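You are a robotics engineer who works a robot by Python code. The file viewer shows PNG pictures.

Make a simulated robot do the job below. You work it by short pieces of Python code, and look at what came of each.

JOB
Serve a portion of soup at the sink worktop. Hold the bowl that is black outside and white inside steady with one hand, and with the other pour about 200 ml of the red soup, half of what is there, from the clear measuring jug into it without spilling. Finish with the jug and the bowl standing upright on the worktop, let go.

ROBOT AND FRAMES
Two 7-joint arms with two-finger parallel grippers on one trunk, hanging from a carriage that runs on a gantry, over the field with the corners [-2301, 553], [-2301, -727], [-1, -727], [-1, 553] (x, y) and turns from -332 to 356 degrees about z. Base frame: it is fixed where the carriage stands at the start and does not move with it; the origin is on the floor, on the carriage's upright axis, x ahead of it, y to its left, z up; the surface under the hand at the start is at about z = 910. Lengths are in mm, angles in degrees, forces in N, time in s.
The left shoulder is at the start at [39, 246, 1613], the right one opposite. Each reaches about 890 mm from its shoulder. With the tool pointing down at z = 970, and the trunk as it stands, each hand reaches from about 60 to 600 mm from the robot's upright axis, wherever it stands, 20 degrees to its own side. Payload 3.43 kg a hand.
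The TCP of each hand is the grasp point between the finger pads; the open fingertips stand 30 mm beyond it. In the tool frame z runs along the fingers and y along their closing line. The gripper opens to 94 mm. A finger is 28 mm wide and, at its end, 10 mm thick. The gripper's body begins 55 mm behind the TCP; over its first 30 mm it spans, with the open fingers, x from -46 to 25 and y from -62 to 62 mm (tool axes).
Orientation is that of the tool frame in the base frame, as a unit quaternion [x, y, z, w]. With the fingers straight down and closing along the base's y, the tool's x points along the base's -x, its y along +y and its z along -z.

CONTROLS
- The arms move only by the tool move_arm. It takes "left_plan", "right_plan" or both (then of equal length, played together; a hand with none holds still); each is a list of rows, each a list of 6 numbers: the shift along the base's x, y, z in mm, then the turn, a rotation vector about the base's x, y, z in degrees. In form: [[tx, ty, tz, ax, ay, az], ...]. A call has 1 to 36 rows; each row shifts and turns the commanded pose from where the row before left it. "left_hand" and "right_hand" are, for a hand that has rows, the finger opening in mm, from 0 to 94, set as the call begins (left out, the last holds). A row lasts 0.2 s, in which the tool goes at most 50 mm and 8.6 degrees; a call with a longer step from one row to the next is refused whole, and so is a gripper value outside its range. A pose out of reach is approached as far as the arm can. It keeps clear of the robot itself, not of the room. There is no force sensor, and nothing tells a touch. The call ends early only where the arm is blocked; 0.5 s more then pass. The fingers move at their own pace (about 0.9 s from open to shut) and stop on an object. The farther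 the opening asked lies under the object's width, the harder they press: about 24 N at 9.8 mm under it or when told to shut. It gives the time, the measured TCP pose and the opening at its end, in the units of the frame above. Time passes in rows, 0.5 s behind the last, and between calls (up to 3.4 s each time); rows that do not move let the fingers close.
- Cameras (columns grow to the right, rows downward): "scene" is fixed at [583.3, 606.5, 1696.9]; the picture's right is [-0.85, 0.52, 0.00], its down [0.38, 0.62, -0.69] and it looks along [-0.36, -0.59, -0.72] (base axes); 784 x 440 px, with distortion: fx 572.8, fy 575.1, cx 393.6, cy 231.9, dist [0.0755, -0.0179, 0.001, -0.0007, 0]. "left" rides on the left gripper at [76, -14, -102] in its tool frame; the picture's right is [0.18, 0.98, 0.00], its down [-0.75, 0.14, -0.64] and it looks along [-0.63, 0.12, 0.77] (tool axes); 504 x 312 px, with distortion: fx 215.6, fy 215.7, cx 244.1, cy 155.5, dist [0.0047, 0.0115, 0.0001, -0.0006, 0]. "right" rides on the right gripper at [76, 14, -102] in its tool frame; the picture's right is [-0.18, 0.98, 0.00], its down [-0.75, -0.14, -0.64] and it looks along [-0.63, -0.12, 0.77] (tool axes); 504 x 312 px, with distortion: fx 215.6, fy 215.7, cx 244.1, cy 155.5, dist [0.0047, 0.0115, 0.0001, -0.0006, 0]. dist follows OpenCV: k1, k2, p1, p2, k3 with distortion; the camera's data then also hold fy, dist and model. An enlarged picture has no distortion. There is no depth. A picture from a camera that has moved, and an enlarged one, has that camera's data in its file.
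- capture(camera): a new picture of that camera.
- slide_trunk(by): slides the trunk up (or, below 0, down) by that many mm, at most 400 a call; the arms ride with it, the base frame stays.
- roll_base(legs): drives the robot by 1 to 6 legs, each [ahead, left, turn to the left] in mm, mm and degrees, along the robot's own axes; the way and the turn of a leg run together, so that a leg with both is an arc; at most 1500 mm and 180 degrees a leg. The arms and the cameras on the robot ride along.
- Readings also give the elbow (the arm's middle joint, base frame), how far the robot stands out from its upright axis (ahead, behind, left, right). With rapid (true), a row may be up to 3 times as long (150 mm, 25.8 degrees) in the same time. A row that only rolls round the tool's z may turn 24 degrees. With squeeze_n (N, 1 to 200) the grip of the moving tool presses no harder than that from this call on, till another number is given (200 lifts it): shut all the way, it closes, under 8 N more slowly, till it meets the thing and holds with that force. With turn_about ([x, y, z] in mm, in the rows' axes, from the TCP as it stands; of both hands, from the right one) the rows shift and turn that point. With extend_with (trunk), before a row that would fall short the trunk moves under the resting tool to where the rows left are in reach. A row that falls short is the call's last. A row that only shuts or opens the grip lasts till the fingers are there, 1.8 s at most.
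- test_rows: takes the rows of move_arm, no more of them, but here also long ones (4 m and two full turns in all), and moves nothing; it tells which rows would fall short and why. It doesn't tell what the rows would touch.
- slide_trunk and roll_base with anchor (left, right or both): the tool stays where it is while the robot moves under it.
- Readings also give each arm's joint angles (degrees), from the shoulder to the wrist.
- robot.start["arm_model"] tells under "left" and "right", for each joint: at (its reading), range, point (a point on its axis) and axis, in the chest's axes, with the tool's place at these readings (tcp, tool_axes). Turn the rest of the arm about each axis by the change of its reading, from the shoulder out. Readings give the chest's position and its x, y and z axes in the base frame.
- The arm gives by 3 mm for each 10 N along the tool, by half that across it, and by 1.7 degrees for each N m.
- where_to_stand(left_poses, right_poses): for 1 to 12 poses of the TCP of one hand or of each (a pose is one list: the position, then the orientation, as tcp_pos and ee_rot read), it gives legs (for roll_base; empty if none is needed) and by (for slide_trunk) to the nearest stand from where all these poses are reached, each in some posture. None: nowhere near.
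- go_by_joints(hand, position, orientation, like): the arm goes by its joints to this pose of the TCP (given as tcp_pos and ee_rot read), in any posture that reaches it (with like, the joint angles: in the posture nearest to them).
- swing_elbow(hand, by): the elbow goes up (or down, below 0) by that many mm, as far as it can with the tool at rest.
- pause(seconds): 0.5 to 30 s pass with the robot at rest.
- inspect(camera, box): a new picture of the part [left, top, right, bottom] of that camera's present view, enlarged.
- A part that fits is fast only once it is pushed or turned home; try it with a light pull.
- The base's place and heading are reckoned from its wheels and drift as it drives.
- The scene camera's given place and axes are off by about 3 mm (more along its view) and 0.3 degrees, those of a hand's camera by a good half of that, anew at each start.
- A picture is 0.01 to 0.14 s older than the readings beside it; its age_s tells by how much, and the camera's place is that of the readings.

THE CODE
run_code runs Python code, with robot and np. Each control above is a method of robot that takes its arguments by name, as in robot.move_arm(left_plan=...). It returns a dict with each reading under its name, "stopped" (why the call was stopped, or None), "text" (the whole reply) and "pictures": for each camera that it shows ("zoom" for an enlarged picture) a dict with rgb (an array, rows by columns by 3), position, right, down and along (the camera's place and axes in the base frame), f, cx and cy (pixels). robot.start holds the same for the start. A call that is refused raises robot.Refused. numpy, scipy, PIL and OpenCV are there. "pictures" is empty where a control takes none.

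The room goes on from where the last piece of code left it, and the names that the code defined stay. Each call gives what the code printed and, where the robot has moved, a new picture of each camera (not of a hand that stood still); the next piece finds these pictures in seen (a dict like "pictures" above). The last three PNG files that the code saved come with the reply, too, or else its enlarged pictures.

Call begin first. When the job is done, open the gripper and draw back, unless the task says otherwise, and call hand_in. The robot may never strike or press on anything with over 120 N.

Request:
begin()

```text
The code runs in /workdir/runs/start0.
time_s: 0.0
left_tcp_pos: [283.7, 367.6, 1234.5]
left_ee_rot: [0.0, 1.0, 0.0, 0.0]
left_opening: 94.0
left_joint angles: [-48.1, 115.7, 10.8, 133.1, -48.4, -12.2, 141.9]
left_elbow: [172.4, 551.5, 1692.9]
right_tcp_pos: [462.6, 32.8, 1240.0]
right_ee_rot: [0.0, 1.0, 0.0, 0.0]
right_opening: 94.2
right_joint angles: [22.4, -9.6, -37.4, 89.7, 15.5, -114.0, 23.8]
right_elbow: [185.2, -171.0, 1317.2]
trunk travel left (down, up): [-766.0, 15.0]
robot x, y, heading: [0.1, 2.2, 0.1]
stands out: [514.0, 94.0, 633.0, 312.0]
chest position: [-1.2, -1.2, 1613.5]
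chest axes: [[1.0, 0.0, 0.0], [0.0, 1.0, 0.0], [0.0, 0.0, 1.0]]
at 0 s; pictures: scene, right, left
```

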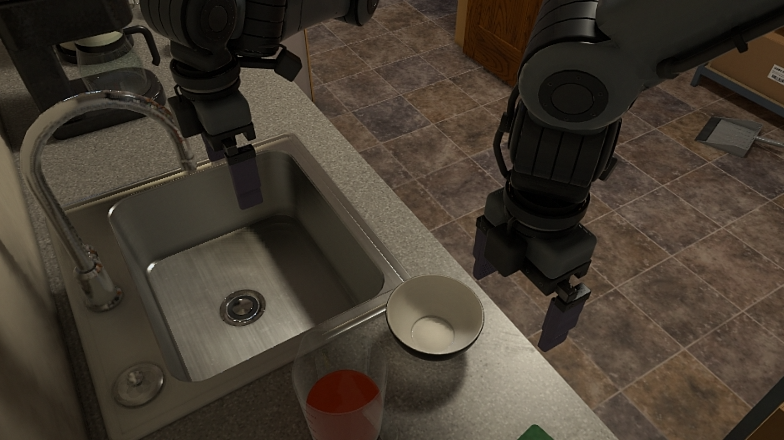

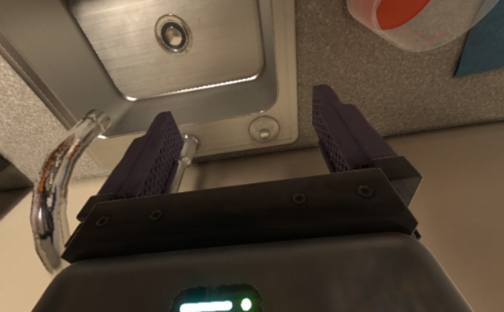

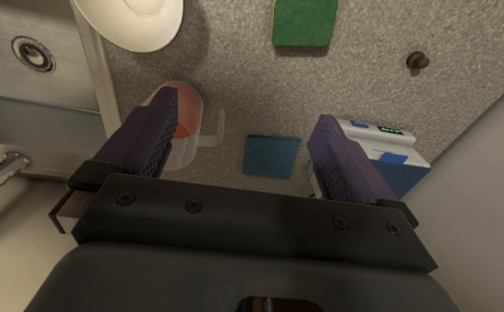

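```python
import json
for k,v in robot.start.items():
    if k!='pictures': print(k, v)
for k,v in robot.start['pictures'].items():
    print(k, {a:(b if a!='rgb' else b.shape) for a,b in v.items()})
r=robot.inspect(camera='scene', box=[270,240,530,440])
```

```text
stopped None
text time_s: 0.0
left_tcp_pos: [283.7, 367.6, 1234.5]
left_ee_rot: [0.0, 1.0, 0.0, 0.0]
left_opening: 94.0
left_joint angles: [-48.1, 115.7, 10.8, 133.1, -48.4, -12.2, 141.9]
left_elbow: [172.4, 551.5, 1692.9]
right_tcp_pos: [462.6, 32.8, 1240.0]
right_ee_rot: [0.0, 1.0, 0.0, 0.0]
right_opening: 94.2
right_joint angles: [22.4, -9.6, -37.4, 89.7, 15.5, -114.0, 23.8]
right_elbow: [185.2, -171.0, 1317.2]
trunk travel left (down, up): [-766.0, 15.0]
robot x, y, heading: [0.1, 2.2, 0.1]
stands out: [514.0, 94.0, 633.0, 312.0]
chest position: [-1.2, -1.2, 1613.5]
chest axes: [[1.0, 0.0, 0.0], [0.0, 1.0, 0.0], [0.0, 0.0, 1.0]]
time_s 0.0
left_tcp_pos [283.7, 367.6, 1234.5]
left_ee_rot [0.0, 1.0, 0.0, 0.0]
left_opening 94.0
left_joint angles [-48.1, 115.7, 10.8, 133.1, -48.4, -12.2, 141.9]
left_elbow [172.4, 551.5, 1692.9]
right_tcp_pos [462.6, 32.8, 1240.0]
right_ee_rot [0.0, 1.0, 0.0, 0.0]
right_opening 94.2
right_joint angles [22.4, -9.6, -37.4, 89.7, 15.5, -114.0, 23.8]
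right_elbow [185.2, -171.0, 1317.2]
trunk travel left (down, up) [-766.0, 15.0]
robot x, y, heading [0.1, 2.2, 0.1]
stands out [514.0, 94.0, 633.0, 312.0]
chest position [-1.2, -1.2, 1613.5]
chest axes [[1.0, 0.0, 0.0], [0.0, 1.0, 0.0], [0.0, 0.0, 1.0]]
arm_model {'left': {'at': [-48.07, 115.66, 10.78, 133.06, -48.38, -12.15, 141.89], 'range': [[-66.0, 170.0], [-23.0, 147.0], [-147.0, 147.0], [2.0, 144.0], [-84.0, 84.0], [-115.0, 115.0], [-172.0, 172.0]], 'point': [[40.0, 173.2, 0.0], [40.0, 246.2, 0.0], [72.7, 337.8, 29.4], [173.6, 549.0, 78.7], [297.1, 377.0, -111.6], [284.1, 366.8, -188.0], [284.1, 366.8, -243.0]], 'axis': [[0.0, -1.0, 0.0], [0.6682, 0.0, -0.7439], [-0.3222, -0.9014, -0.2894], [-0.5338, 0.4254, -0.7308], [-0.7692, -0.6033, 0.2106], [-0.6171, 0.7869, 0.0], [0.0, 0.0001, 1.0]], 'slides': [False, False, False, False, False, False, False], 'tcp': [284.1, 366.8, -378.0], 'tool_axes': [[-1.0, 0.0001, 0.0], [0.0001, 1.0, -0.0001], [0.0, -0.0001, -1.0]]}, 'right': {'at': [22.36, -9.59, -37.45, 89.74, 15.55, -113.99, 23.79], 'range': [[-66.0, 170.0], [-23.0, 147.0], [-147.0, 147.0], [2.0, 144.0], [-84.0, 84.0], [-115.0, 115.0], [-172.0, 172.0]], 'point': [[40.0, -173.2, 0.0], [40.0, -246.2, 0.0], [78.1, -229.2, -92.7], [188.8, -171.0, -296.5], [397.9, 4.1, -214.2], [463.2, 32.9, -182.5], [463.2, 32.9, -237.5]], 'axis': [[0.0, -1.0, 0.0], [-0.9248, 0.0, -0.3804], [0.3751, 0.1667, -0.9119], [0.6126, -0.7828, 0.1089], [0.372, 0.164, -0.9136], [0.4033, -0.9151, 0.0], [0.0, 0.0, -1.0]], 'slides': [False, False, False, False, False, False, False], 'tcp': [463.2, 32.9, -372.5], 'tool_axes': [[-1.0, 0.0001, 0.0], [0.0001, 1.0, 0.0], [0.0, 0.0, -1.0]]}}
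scene {'position': array([ 583.3,  606.5, 1696.9]), 'right': array([-0.8517,  0.5241,  0.    ]), 'down': array([ 0.3791,  0.6161, -0.6904]), 'along': array([-0.3618, -0.588 , -0.7234]), 'f': 572.8, 'cx': 393.6, 'cy': 231.9, 'fy': 575.1, 'dist': array([ 0.0755, -0.0179,  0.001 , -0.0007,  0.    ]), 'model': 'radial', 'age_s': 0.026, 'rgb': (440, 784, 3)}
right {'position': array([ 386.6,   48.1, 1341.8]), 'right': array([ 1.834e-01,  9.830e-01, -1.000e-04]), 'down': array([ 0.7537, -0.1406,  0.6421]), 'along': array([ 0.6312, -0.1178, -0.7666]), 'f': 215.6, 'cx': 244.1, 'cy': 155.5, 'fy': 215.7, 'dist': array([ 0.0047,  0.0115,  0.0001, -0.0006,  0.    ]), 'model': 'radial', 'age_s': 0.018, 'rgb': (312, 504, 3)}
left {'position': array([ 205.9,  352.2, 1338.7]), 'right': array([-1.836e-01,  9.830e-01,  3.000e-04]), 'down': array([0.7544, 0.1407, 0.6411]), 'along': array([ 0.6301,  0.1179, -0.7674]), 'f': 215.6, 'cx': 244.1, 'cy': 155.5, 'fy': 215.7, 'dist': array([ 0.0047,  0.0115,  0.0001, -0.0006,  0.    ]), 'model': 'radial', 'age_s': 0.039, 'rgb': (312, 504, 3)}
at 0 s; pictures: 002_zoom.png
```

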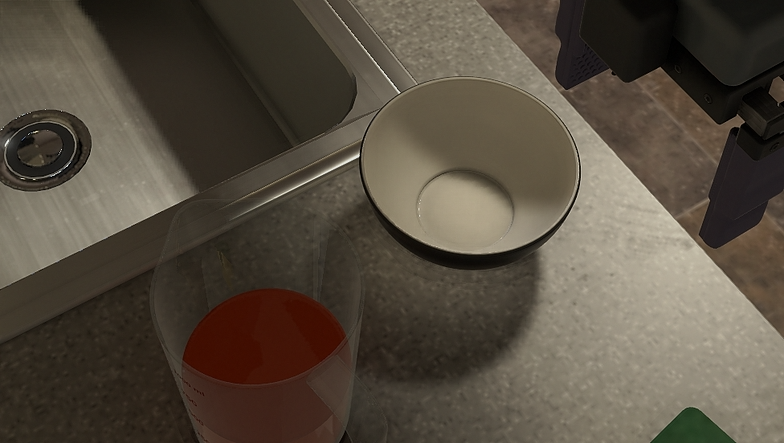

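```python
import cv2, numpy as np
from PIL import Image
from scipy.spatial.transform import Rotation as R
def K(p): return np.array([[p['f'],0,p['cx']],[0,p.get('fy',p['f']),p['cy']],[0,0,1.]])
def D(p): return np.array(p.get('dist',np.zeros(5)),float) if p.get('dist',None) is not None else np.zeros(5)
def ray(p,u,v):
    n=cv2.undistortPoints(np.array([[[u,v]]],float),K(p),D(p))[0,0]
    d=np.array(p['right'])*n[0]+np.array(p['down'])*n[1]+np.array(p['along'])
    return d/np.linalg.norm(d)
def onz(p,u,v,z):
    d=ray(p,u,v);o=np.array(p['position']);return o+d*(z-o[2])/d[2]
def proj(p,X):
    X=np.atleast_2d(np.array(X,float))-np.array(p['position'])
    M=np.array([p['right'],p['down'],p['along']])
    c=X@M.T
    return cv2.projectPoints(c,np.zeros(3),np.zeros(3),K(p),D(p))[0][:,0]
def tri(obs):
    A=np.zeros((3,3));b=np.zeros(3)
    for p,u,v in obs:
        d=ray(p,u,v);M=np.eye(3)-np.outer(d,d);A+=M;b+=M@np.array(p['position'])
    X=np.linalg.solve(A,b)
    return X,[np.linalg.norm(np.cross(ray(p,u,v),X-np.array(p['position']))) for p,u,v in obs]
def save(p,name,s=1,box=None,gain=1):
    im=p['rgb']
    if box: im=im[box[1]:box[3],box[0]:box[2]]
    im=np.clip(im.astype(float)*gain,0,255).astype(np.uint8)
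    im=cv2.resize(im,None,fx=s,fy=s,interpolation=cv2.INTER_CUBIC)
    Image.fromarray(im).save(name)
S0=robot.start['pictures']
z1=robot.inspect(camera='left', box=[60,0,330,190])['pictures']['zoom']
z2=robot.inspect(camera='right', box=[320,0,504,110])['pictures']['zoom']
print({a:(b if a!='rgb' else b.shape) for a,b in z1.items()})
sc=S0['scene']
for n,(u,v,z) in dict(bowlbot=(432,330,915),bowlrim=(435,314,975),sponge=(535,427,935),sink1=(405,278,910),sink2=(296,133,910),edge=(600,420,910),edge2=(330,125,910),soup=(343,391,970)).items():
    print(n,onz(sc,u,v,z))
```

```text
{'position': array([ 205.9,  352.2, 1338.7]), 'right': array([-1.836e-01,  9.830e-01,  3.000e-04]), 'down': array([0.7544, 0.1407, 0.6411]), 'along': array([ 0.6301,  0.1179, -0.7674]), 'f': 356.7, 'cx': 331.5, 'cy': 255.5, 'age_s': 0.039, 'rgb': (313, 504, 3)}
bowlbot [253.84311012 189.74212923 915.        ]
bowlrim [258.91375475 200.24689951 975.        ]
sponge [230.04398349 403.82913776 935.        ]
sink1 [231.25497255  72.71602149 910.        ]
sink2 [ 216.24930734 -410.97681012  910.        ]
edge [132.20182519 436.67117622 910.        ]
edge2 [ 136.86100792 -398.06722517  910.        ]
soup [437.61911812 236.52590848 970.        ]
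at 0 s; pictures: 003_zoom.png, 004_zoom.png
```

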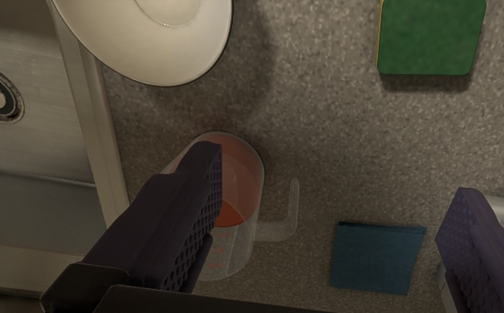

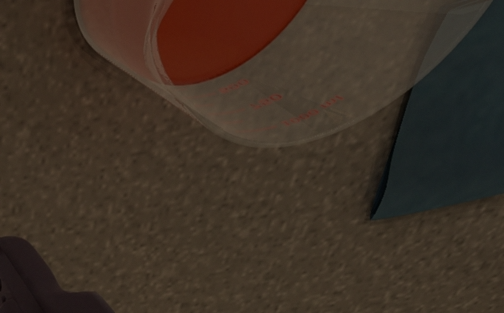

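```python
def show(r):
    print({k:r[k] for k in r if k not in('pictures','text','chest axes')})
r=robot.move_arm(left_plan=[[30,-20,0,0,0,0]]*4)
show(r)
P1=r['pictures']
print(P1.keys())
```

```text
{'stopped': None, 'time_s': 1.3, 'left_tcp_pos': [403.8, 287.1, 1235.3], 'left_ee_rot': [0.001, 1.0, 0.002, -0.002], 'left_opening': 94.0, 'left_joint angles': [-64.5, 139.4, 31.0, 116.7, -44.9, 0.7, 156.1], 'left_elbow': [293.5, 454.2, 1706.6], 'right_tcp_pos': [462.5, 32.9, 1239.9], 'right_ee_rot': [0.0, 1.0, 0.0, 0.0], 'right_opening': 94.2, 'right_joint angles': [22.4, -9.6, -37.5, 89.7, 15.5, -114.0, 23.8], 'right_elbow': [185.2, -171.0, 1317.2], "left joints allow a turn about the tool's z of": [330.0, -10.0], 'trunk travel left (down, up)': [-766.0, 15.0], 'robot x, y, heading': [0.1, 2.2, 0.1], 'stands out': [514.0, 94.0, 537.0, 312.0], 'chest position': [-1.2, -1.1, 1613.5]}
dict_keys([])
at 1 s; pictures: scene, left
```

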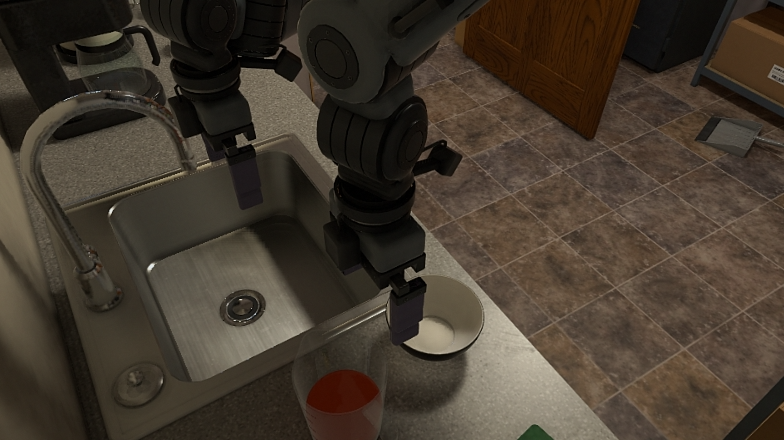

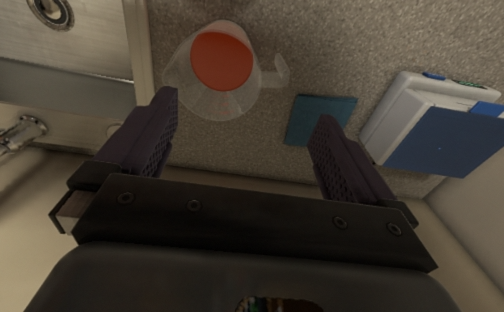

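```python
A1=seen['left']
zA=robot.inspect(camera='left', box=[130,5,320,130])['pictures']['zoom']
print({a:(b if a!='rgb' else b.shape) for a,b in zA.items()})
save(zA,'a.png',2,gain=1.5)
zs=robot.inspect(camera='scene', box=[260,310,420,440])['pictures']['zoom']
print({a:(b if a!='rgb' else b.shape) for a,b in zs.items()})
save(zs,'b.png',2,gain=1.8)
```

```text
{'position': array([ 328. ,  272.1, 1338.5]), 'right': array([-1.829e-01,  9.832e-01,  8.000e-04]), 'down': array([0.755 , 0.14  , 0.6406]), 'along': array([ 0.6297,  0.1178, -0.7679]), 'f': 542.1, 'cx': 299.5, 'cy': 376.4, 'age_s': 0.037, 'rgb': (313, 504, 3)}
{'position': array([ 583.3,  606.5, 1696.9]), 'right': array([-0.8517,  0.5241,  0.    ]), 'down': array([ 0.3791,  0.6161, -0.6904]), 'along': array([-0.3618, -0.588 , -0.7234]), 'f': 1987.2, 'cx': 576.5, 'cy': -268.4, 'age_s': 0.023, 'rgb': (443, 784, 3)}
at 1 s; pictures: a.png, b.png
```

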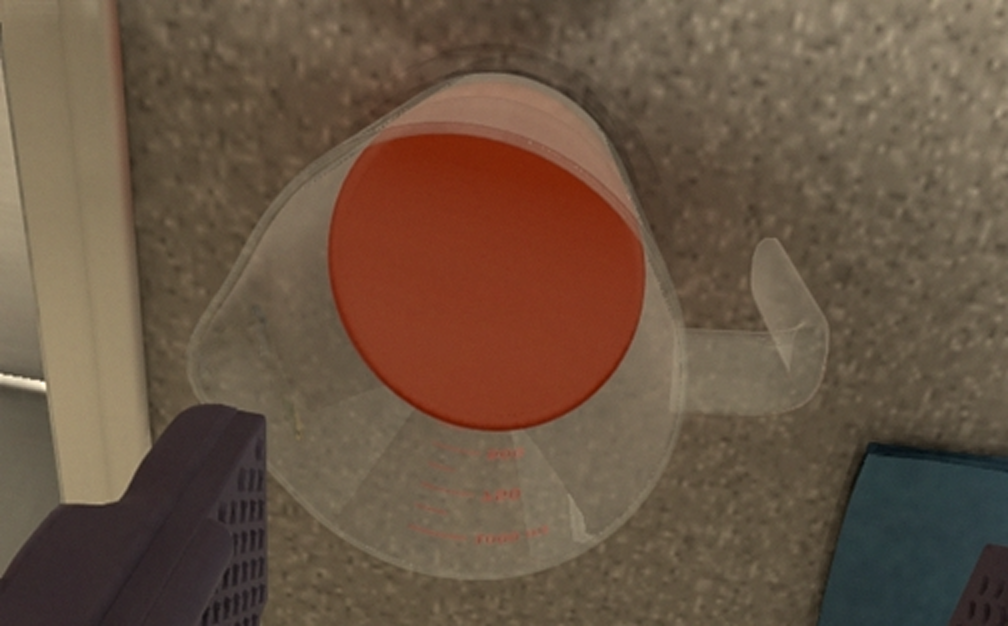

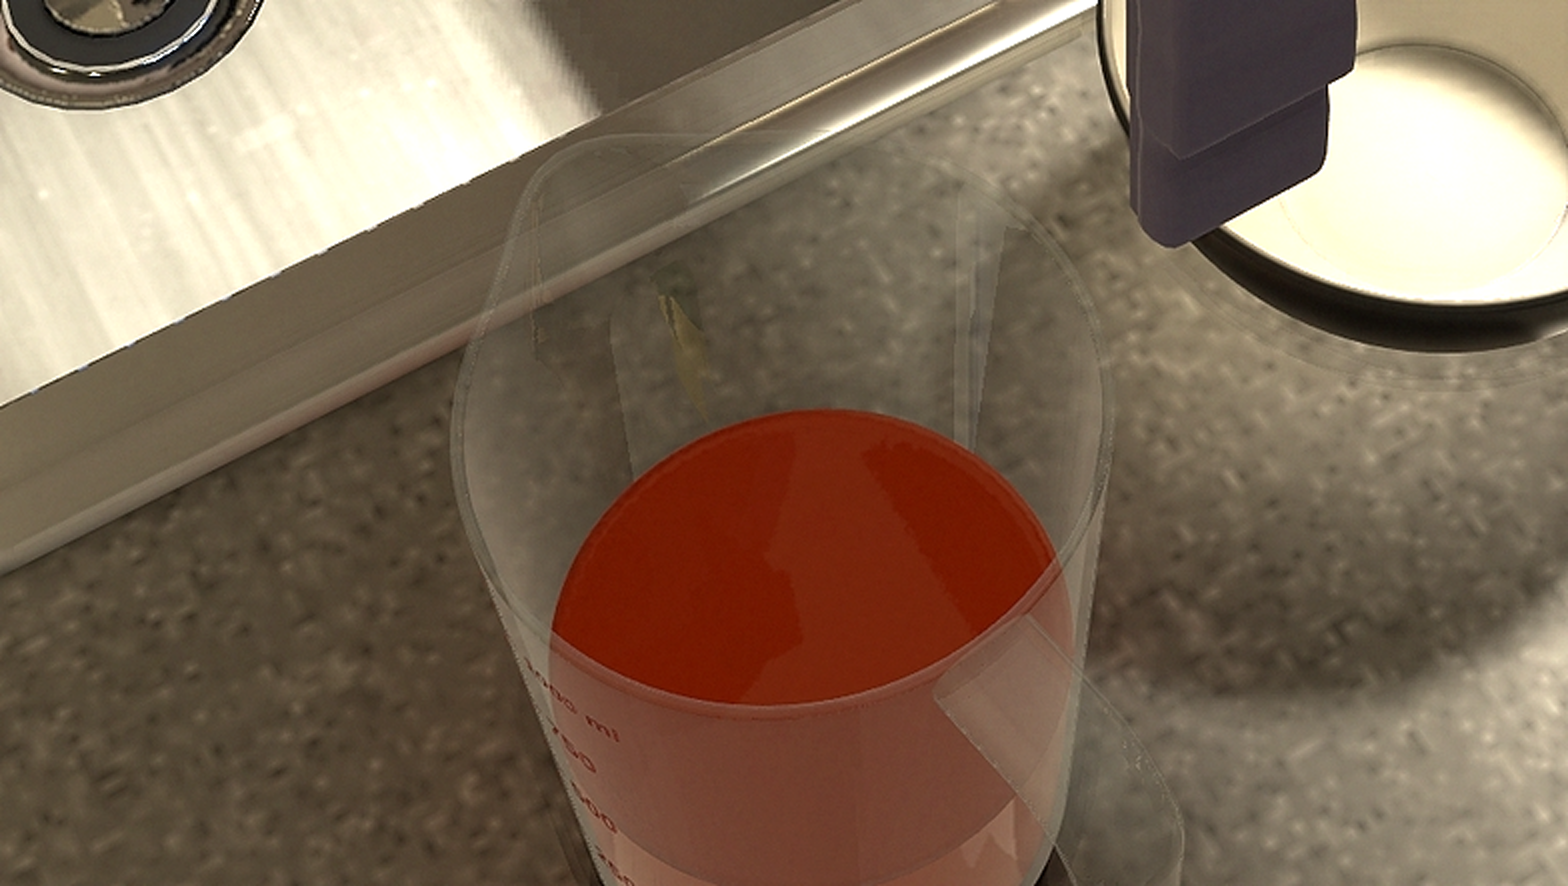

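```python
def h(u,v,s=2): return ((u+0.5)/s-0.5,(v+0.5)/s-0.5)
print('spout',tri([(zA,*h(189,362)),(zs,*h(585,135))]))
print('h1',tri([(zA,*h(684,330)),(zs,*h(1028,615))]))
print('h2',tri([(zA,*h(684,412)),(zs,*h(935,690))]))
def circ(P):
    P=np.array(P)[:,:2];A=np.c_[2*P,np.ones(len(P))];b=(P**2).sum(1)
    s=np.linalg.lstsq(A,b,rcond=None)[0];r=np.sqrt(s[2]+s[0]**2+s[1]**2)
    return s[:2].round(1),round(r,1),np.std(np.linalg.norm(P-s[:2],axis=1)).round(2)
rimA=[(684,370),(480,578),(420,122),(640,230),(600,532),(350,546),(540,142),(660,460)]
rimB=[(452,420),(780,715),(1115,400),(1000,205),(510,612),(640,690),(950,670),(1070,545)]
for z in range(1030,1090,10):
    print(z,circ([onz(zA,*h(*p),z) for p in rimA]),circ([onz(zs,*h(*p),z) for p in rimB]))
def redcontour(p,thr=2.2):
    im=p['rgb'].astype(float)
    m=((im[...,0]>thr*im[...,1])&(im[...,0]>50)).astype(np.uint8)
    c=max(cv2.findContours(m,cv2.RETR_EXTERNAL,cv2.CHAIN_APPROX_NONE)[0],key=len)[:,0]
    return c
sA=[(329,260),(360,355),(420,412),(500,431),(580,406),(630,335),(644,260),(345,185)]
sB=[(555,620),(600,515),(700,437),(820,409),(930,435),(1010,495),(1050,555)]
for z in range(950,1000,10):
    print(z,circ([onz(zA,*h(*p),z) for p in sA]),circ([onz(zs,*h(*p),z) for p in sB]))
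```

```text
spout (array([ 448.81892207,  184.57360076, 1058.89598974]), [np.float64(2.399216136594693), np.float64(2.3992161365946716)])
h1 (array([ 422.4722338 ,  309.61716319, 1047.59183237]), [np.float64(3.6899891795304627), np.float64(3.6899891795303477)])
h2 (array([ 443.73258097,  314.35924047, 1049.2059529 ]), [np.float64(3.9152460628704557), np.float64(3.9152460628703674)])
1030 (array([450.7, 252.5]), np.float64(65.6), np.float64(0.56)) (array([439.2, 238.4]), np.float64(61.7), np.float64(0.84))
1040 (array([446.7, 253.1]), np.float64(63.4), np.float64(0.54)) (array([441.3, 243.9]), np.float64(60.8), np.float64(0.82))
1050 (array([442.7, 253.8]), np.float64(61.3), np.float64(0.52)) (array([443.5, 249.4]), np.float64(59.8), np.float64(0.81))
1060 (array([438.7, 254.4]), np.float64(59.2), np.float64(0.51)) (array([445.6, 254.9]), np.float64(58.9), np.float64(0.8))
1070 (array([434.7, 255. ]), np.float64(57.1), np.float64(0.49)) (array([447.8, 260.5]), np.float64(58.0), np.float64(0.79))
1080 (array([430.8, 255.7]), np.float64(54.9), np.float64(0.47)) (array([450., 266.]), np.float64(57.1), np.float64(0.77))
950 (array([446.9, 255.4]), np.float64(53.4), np.float64(0.44)) (array([441.9, 242.5]), np.float64(51.8), np.float64(0.33))
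960 (array([443.9, 255.8]), np.float64(52.0), np.float64(0.43)) (array([443.8, 247.3]), np.float64(51.1), np.float64(0.33))
970 (array([440.8, 256.2]), np.float64(50.7), np.float64(0.42)) (array([445.7, 252.2]), np.float64(50.4), np.float64(0.32))
980 (array([437.7, 256.6]), np.float64(49.3), np.float64(0.41)) (array([447.6, 257.1]), np.float64(49.7), np.float64(0.32))
990 (array([434.7, 257.1]), np.float64(47.9), np.float64(0.4)) (array([449.5, 261.9]), np.float64(49.0), np.float64(0.31))
at 1 s; pictures: none, as the robot has not moved
```

```python
import time
from scipy.optimize import least_squares
AM=robot.start['arm_model']
def fk(hand,q,chest=(-1.2,-1.2,1613.5),yaw=0,pts=False):
    m=AM[hand];T=np.eye(4);P=[]
    for i in range(7):
        a=np.array(m['axis'][i]);a=a/np.linalg.norm(a);p=np.array(m['point'][i])
        P.append(T[:3,:3]@p+T[:3,3])
        Rm=R.from_rotvec(a*np.radians(q[i]-m['at'][i])).as_matrix()
        Ti=np.eye(4);Ti[:3,:3]=Rm;Ti[:3,3]=p-Rm@p
        T=T@Ti
    C=R.from_euler('z',yaw,degrees=True).as_matrix()
    pos=C@(T[:3,:3]@np.array(m['tcp'])+T[:3,3])+chest
    rot=C@T[:3,:3]@np.array(m['tool_axes']).T
    if pts: return pos,rot,[C@p+chest for p in P]
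    return pos,rot
print(fk('left',r['left_joint angles']), r['left_tcp_pos'])
def ik(hand,pos,rot,q0,chest=(-1.2,-1.2,1613.5),yaw=0,w=0.02,margin=3):
    rg=np.array(AM[hand]['range']);lo=rg[:,0]+margin;hi=rg[:,1]-margin
    q0=np.clip(q0,lo+1e-3,hi-1e-3)
    def f(q):
        p,Rm=fk(hand,q,chest,yaw)
        return np.r_[p-pos,R.from_matrix(Rm@rot.T).as_rotvec()*300,w*(q-q0)]
    s=least_squares(f,q0,bounds=(lo,hi),max_nfev=60)
    return s.x,np.linalg.norm(s.fun[:6])
zb=robot.inspect(camera='scene', box=[370,265,500,365])['pictures']['zoom']
save(seen['left'],'a.png',3,gain=1.3)
save(S0['left'],'b.png',3,gain=1.3)
```

```text
(array([ 403.19436608,  284.66145648, 1236.03898126]), array([[-9.99995056e-01, -5.55375799e-04, -3.09660061e-03],
       [-5.55137830e-04,  9.99999853e-01, -7.77063355e-05],
       [ 3.09665328e-03, -7.59869112e-05, -9.99995208e-01]])) [403.8, 287.1, 1235.3]
at 1 s; pictures: a.png, b.png
```

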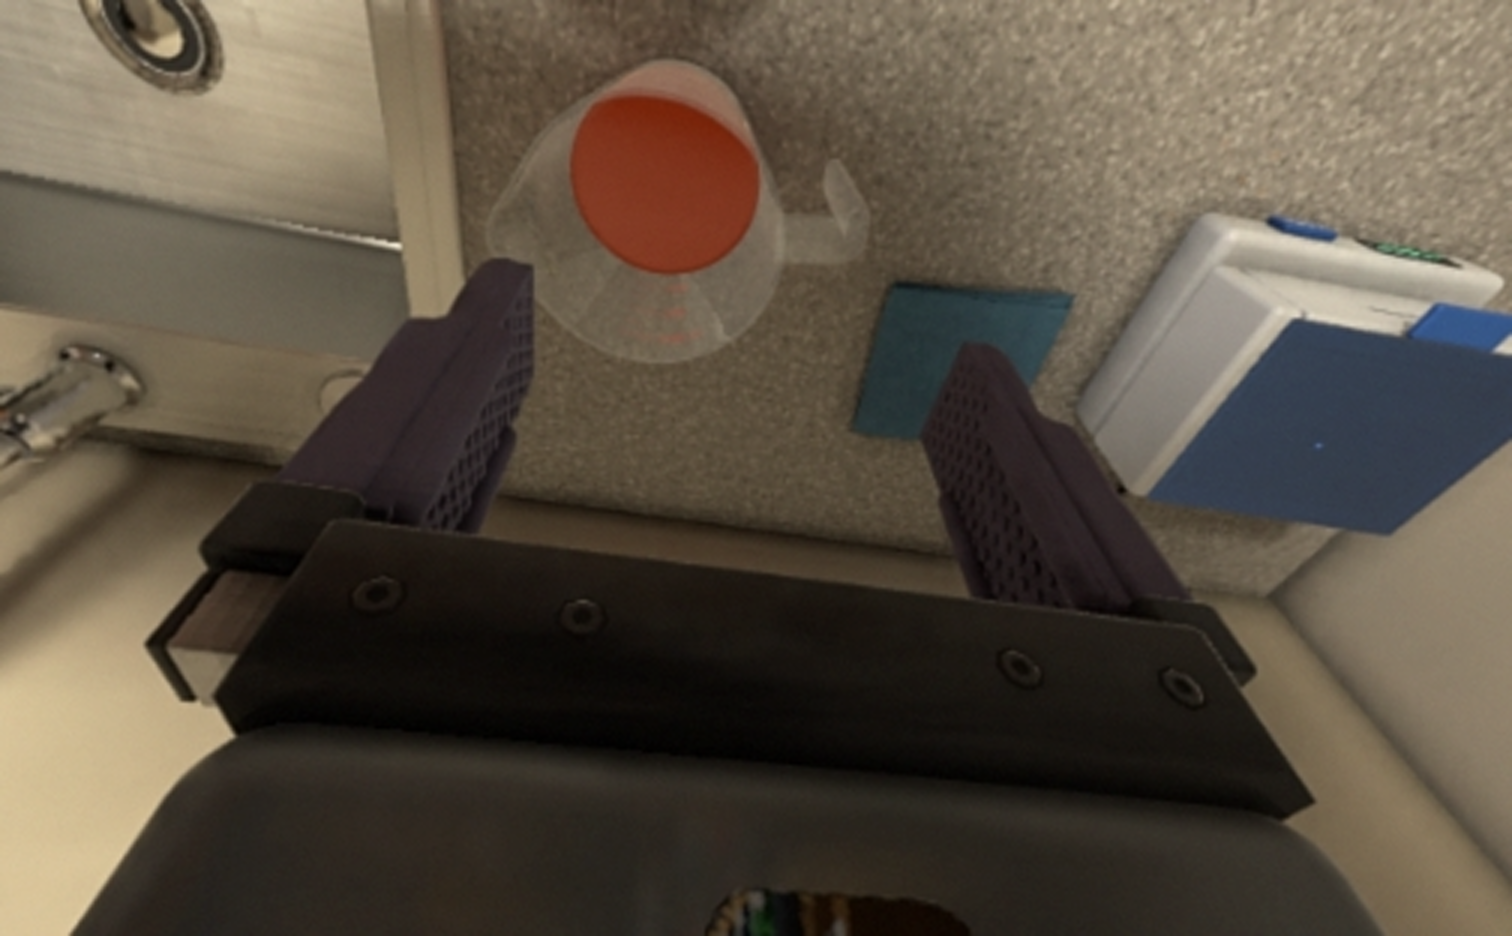

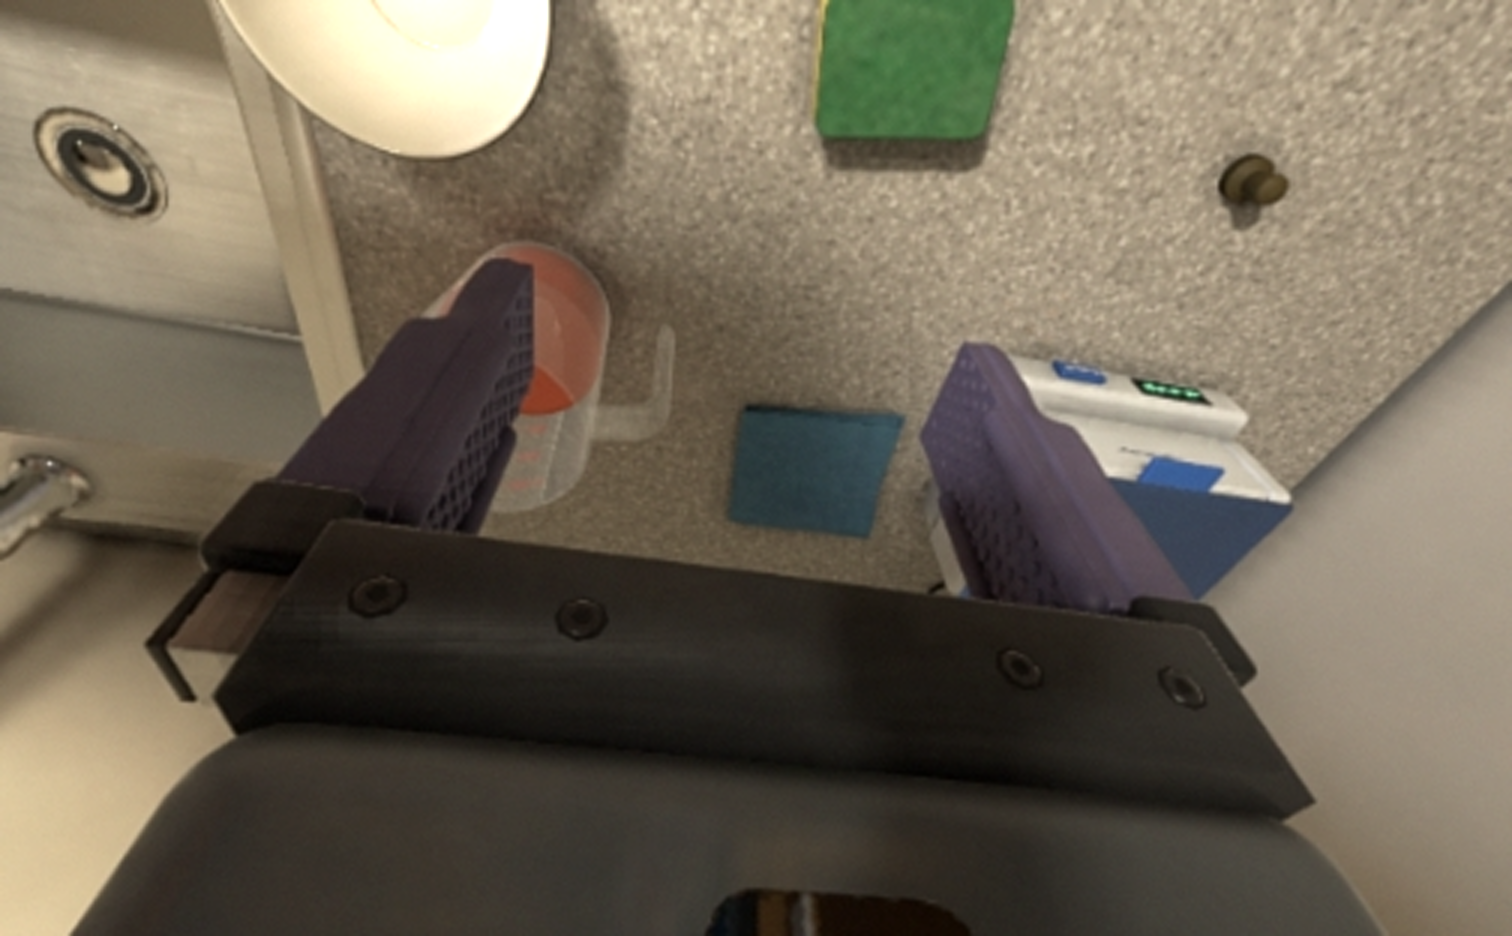

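```python
L0=S0['left']
print('tip',tri([(zA,*h(768,238)),(L0,*h(666,325,3))]))
print('junction far',tri([(zA,*h(684,412)),(L0,*h(592,442,3))]))
print('junction near',tri([(zA,*h(684,330)),(L0,*h(597,405,3))]))
print('cloth',tri([(A1,*h(853,432,3)),(L0,*h(729,518,3))]),tri([(A1,*h(1074,294,3)),(L0,*h(903,415,3))]))
print('device top',tri([(A1,*h(1299,320,3)),(L0,*h(1100,480,3))]))
print('device btn',tri([(A1,*h(1303,226,3)),(L0,*h(1080,372,3))]))
print('corner',onz(A1,*h(1275,595,3),910),'wall',onz(A1,*h(500,497,3),910),onz(L0,*h(1500,295,3),910))
print('sponge',onz(L0,*h(820,135,3),940),onz(L0,*h(985,135,3),940),'pawn',onz(L0,*h(1250,180,3),915))
print('faucet',onz(sc,104,297,912),tri([(sc,190,170),(S0['right'],105,120)]))
save(zb,'a.png',2,gain=1.3)
print({a:(b if a!='rgb' else b.shape) for a,b in zb.items()})
bl=[(222,0),(270,80),(340,135),(430,157),(500,137),(540,75),(551,10)]
bs=[(386.5,309),(484.5,317),(430,275.3),(438,355),(398,285),(470,290),(400,341),(472,343)]
for z in range(955,1000,10):
    print(z,circ([onz(L0,*h(*p,3),z) for p in bl]),circ([onz(sc,*p,z) for p in bs]))
```

```text
tip (array([416.65265448, 346.36954273, 943.68174145]), [np.float64(1.026041589953641), np.float64(1.0260415899536204)])
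junction far (array([ 439.44077361,  315.84337378, 1050.69647238]), [np.float64(1.0710849723924651), np.float64(1.0710849723924667)])
junction near (array([ 423.97531253,  314.20233844, 1034.73905418]), [np.float64(0.4669332215391698), np.float64(0.4669332215391653)])
cloth (array([625.37447048, 427.85128615, 905.06234893]), [np.float64(2.211636033626642), np.float64(2.211636033626729)]) (array([478.45385591, 543.23270045, 910.92242436]), [np.float64(0.8273325722490182), np.float64(0.8273325722490205)])
device top (array([450.65902292, 654.07759229, 984.06352247]), [np.float64(12.420259062913503), np.float64(12.420259062913487)])
device btn (array([406.57716481, 649.52083685, 927.74444202]), [np.float64(0.06344785842401399), np.float64(0.06344785842382854)])
corner [745.18847651 914.05417459 910.        ] wall [751.22968977 138.77601132 910.        ] [308.03433978 910.68674199 910.        ]
sponge [285.41522759 416.73064575 940.        ] [268.66083293 507.70922636 940.        ] pawn [267.74458959 688.87218045 915.        ]
faucet [ 683.92375762 -158.49624848  912.        ] (array([ 490.43391491, -144.63893358, 1112.61711013]), [np.float64(1.7217863704131622), np.float64(1.7217863704131446)])
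{'position': array([ 583.3,  606.5, 1696.9]), 'right': array([-0.8517,  0.5241,  0.    ]), 'down': array([ 0.3791,  0.6161, -0.6904]), 'along': array([-0.3618, -0.588 , -0.7234]), 'f': 2562.1, 'cx': 207.3, 'cy': -146.9, 'age_s': 0.023, 'rgb': (443, 784, 3)}
955 (array([257.3, 191.9]), np.float64(78.7), np.float64(1.43)) (array([249. , 186.2]), np.float64(76.6), np.float64(1.41))
965 (array([255.9, 196. ]), np.float64(76.7), np.float64(1.4)) (array([253.5, 191.9]), np.float64(75.5), np.float64(1.39))
975 (array([254.6, 200.2]), np.float64(74.6), np.float64(1.36)) (array([258. , 197.5]), np.float64(74.5), np.float64(1.37))
985 (array([253.2, 204.4]), np.float64(72.6), np.float64(1.32)) (array([262.5, 203.2]), np.float64(73.5), np.float64(1.35))
995 (array([251.9, 208.6]), np.float64(70.5), np.float64(1.28)) (array([267. , 208.9]), np.float64(72.4), np.float64(1.33))
at 1 s; pictures: a.png
```

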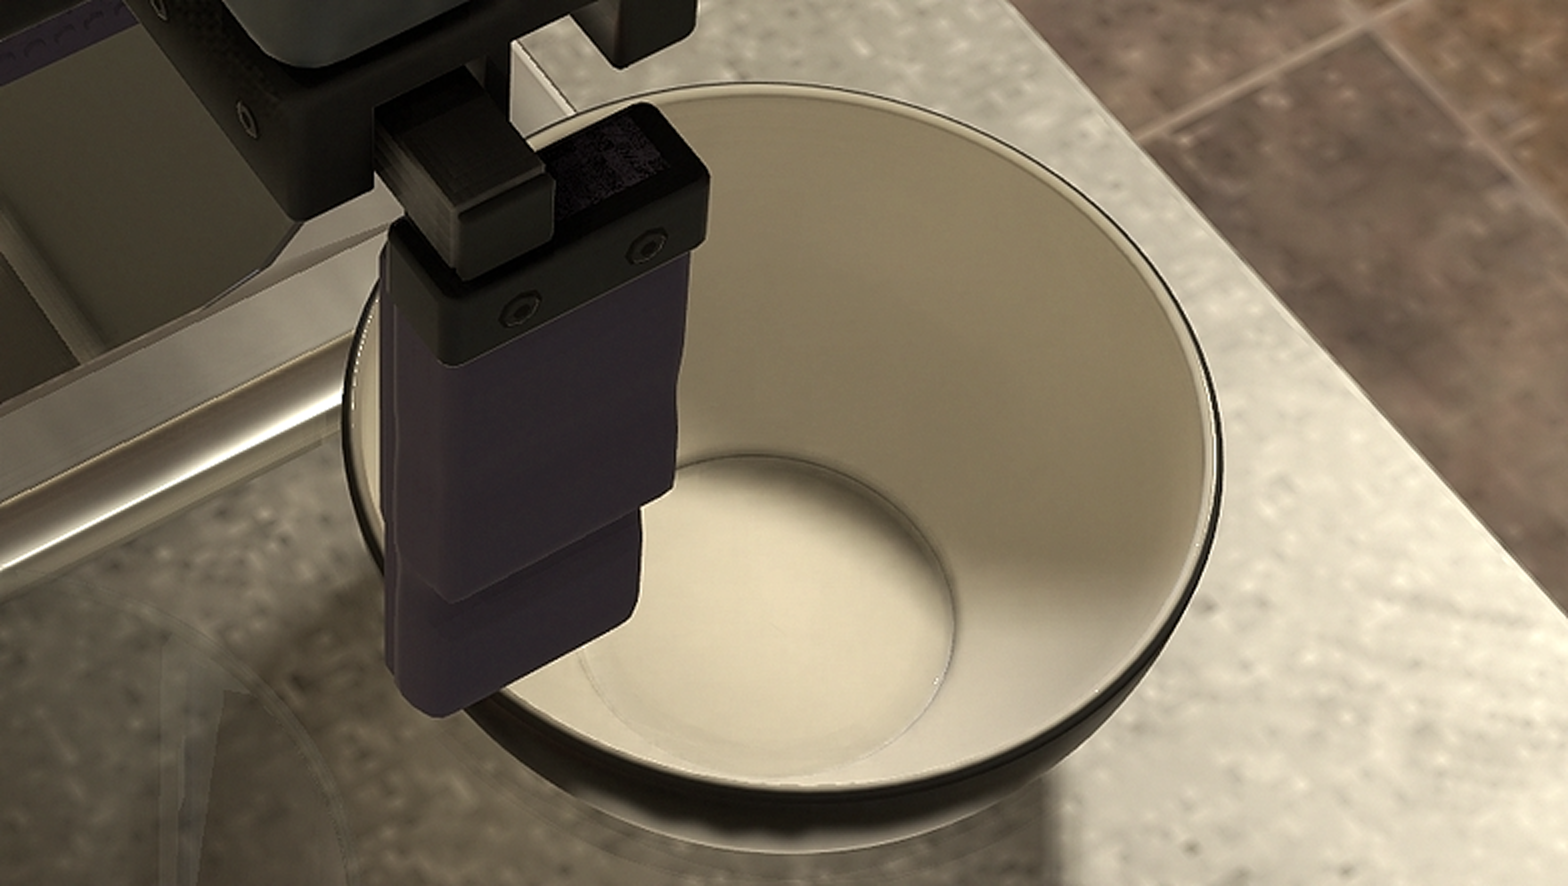

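```python
save(seen['scene'],'a.png',2,gain=1.6)
zc=robot.inspect(camera='scene', box=[640,320,784,440])['pictures']['zoom']
save(zc,'b.png',1,gain=2.5)
for z in (0,400,750,900,1200,1400):
    print(z,onz(sc,784,380,z).round(),onz(sc,735,440,z).round())
print(onz(sc,597,138,0),onz(sc,465,55,0),onz(sc,693,85,0),onz(sc,784,130,0))
```

```text
0 [-990.  439.    0.] [-685.  486.    0.]
400 [-619.  478.  400.] [-386.  514.  400.]
750 [-294.  513.  750.] [-124.  539.  750.]
900 [-155.  528.  900.] [-12. 550. 900.]
1200 [ 123.  557. 1200.] [ 212.  571. 1200.]
1400 [ 308.  577. 1400.] [ 361.  585. 1400.]
[-1421.35564929  -789.9136921      0.        ] [-1347.39180268 -1748.79343615     0.        ] [-2168.47417415  -854.37106101     0.        ] [-2199.18128918  -368.75022601     0.        ]
at 1 s; pictures: a.png, b.png
```

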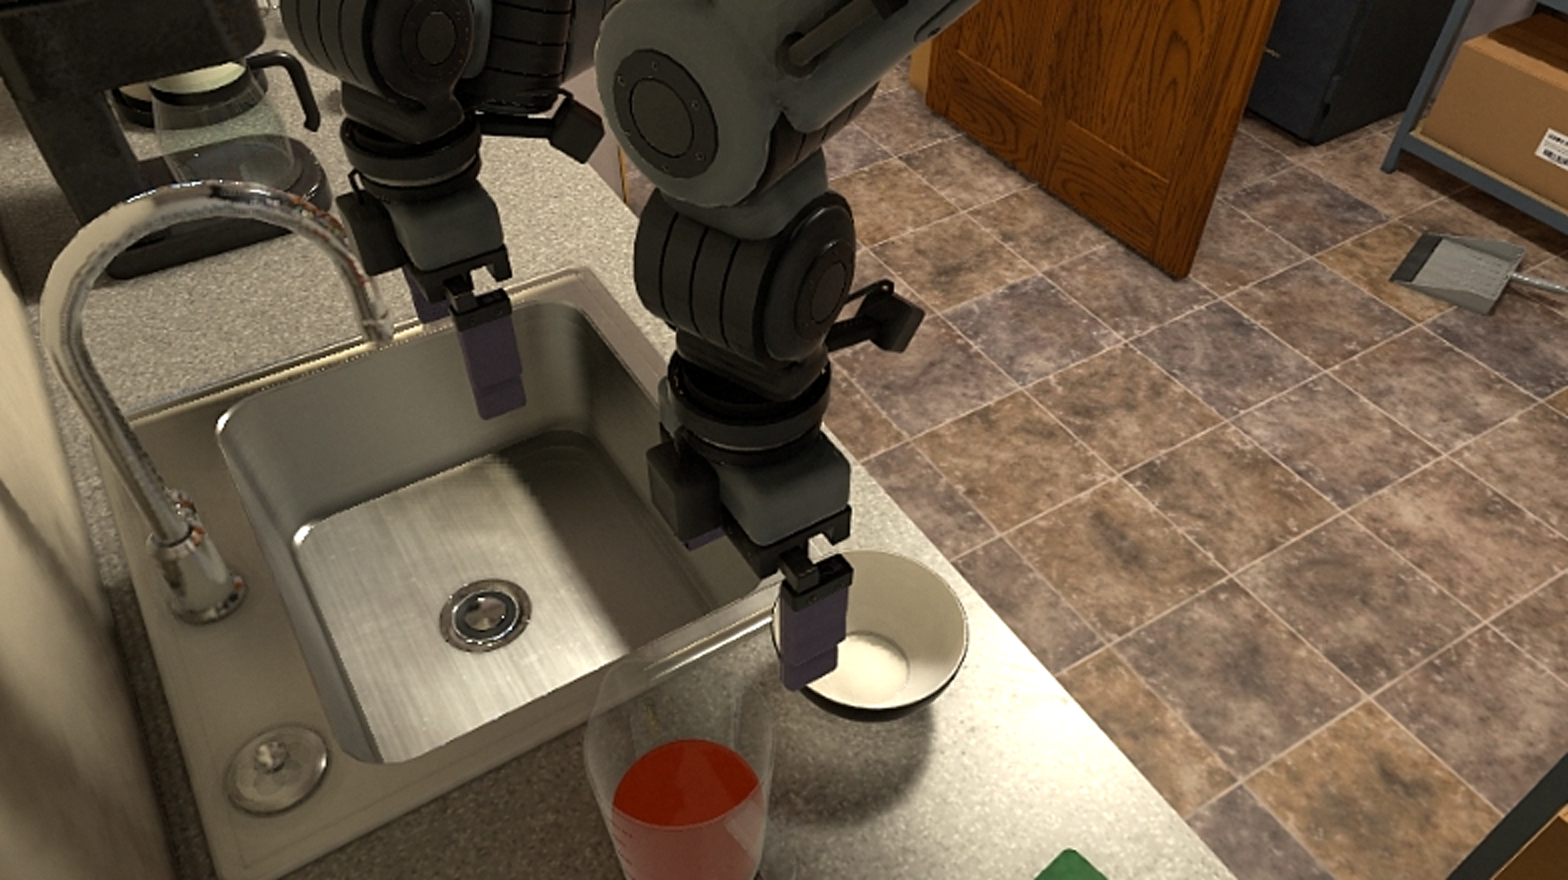

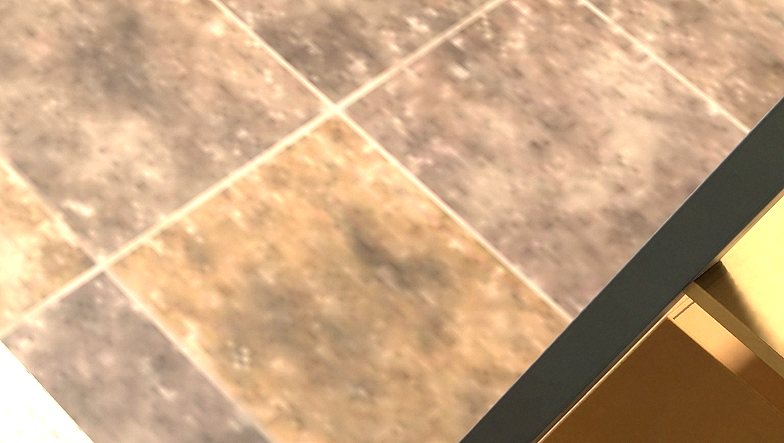

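```python
ST={}
def upd(r):
    ST.update({k:v for k,v in r.items() if k not in('pictures','text')}); return r
upd(r)
def brief(r):
    for k in r:
        if k in('pictures','text','chest axes'): continue
        print(k,':',r[k],end=' | ')
    print()
r=upd(robot.move_arm(left_plan=[[0,0,0,0,0,-15]]*6))
A2=robot.capture(camera='left')['pictures']['left']
zA2=robot.inspect(camera='left', box=[140,0,380,150])['pictures']['zoom']
save(A2,'a.png',2,gain=1.2)
r=upd(robot.move_arm(left_plan=[[0,0,0,0,0,-15]]*6))
A3=robot.capture(camera='left')['pictures']['left']
save(A3,'b.png',2,gain=1.2)
brief(r)
```

```text
stopped : None | time_s : 4.5 | left_tcp_pos : [405.2, 286.2, 1234.1] | left_ee_rot : [1.0, 0.0, 0.0, -0.001] | left_opening : 94.0 | left_joint angles : [-63.3, 141.3, 28.3, 116.9, -42.4, 1.0, -22.9] | left_elbow : [296.1, 448.5, 1711.0] | right_tcp_pos : [462.6, 32.7, 1239.9] | right_ee_rot : [0.0, 1.0, 0.0, 0.0] | right_opening : 94.2 | right_joint angles : [22.3, -9.6, -37.4, 89.7, 15.5, -114.0, 23.8] | right_elbow : [189.1, -170.8, 1317.7] | left joints allow a turn about the tool's z of : [150.0, -190.0] | trunk travel left (down, up) : [-766.0, 15.0] | robot x, y, heading : [0.1, 2.2, 0.1] | stands out : [514.0, 94.0, 529.0, 312.0] | chest position : [-1.9, -0.9, 1613.9] |
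at 4 s; pictures: scene, left, a.png, b.png
```

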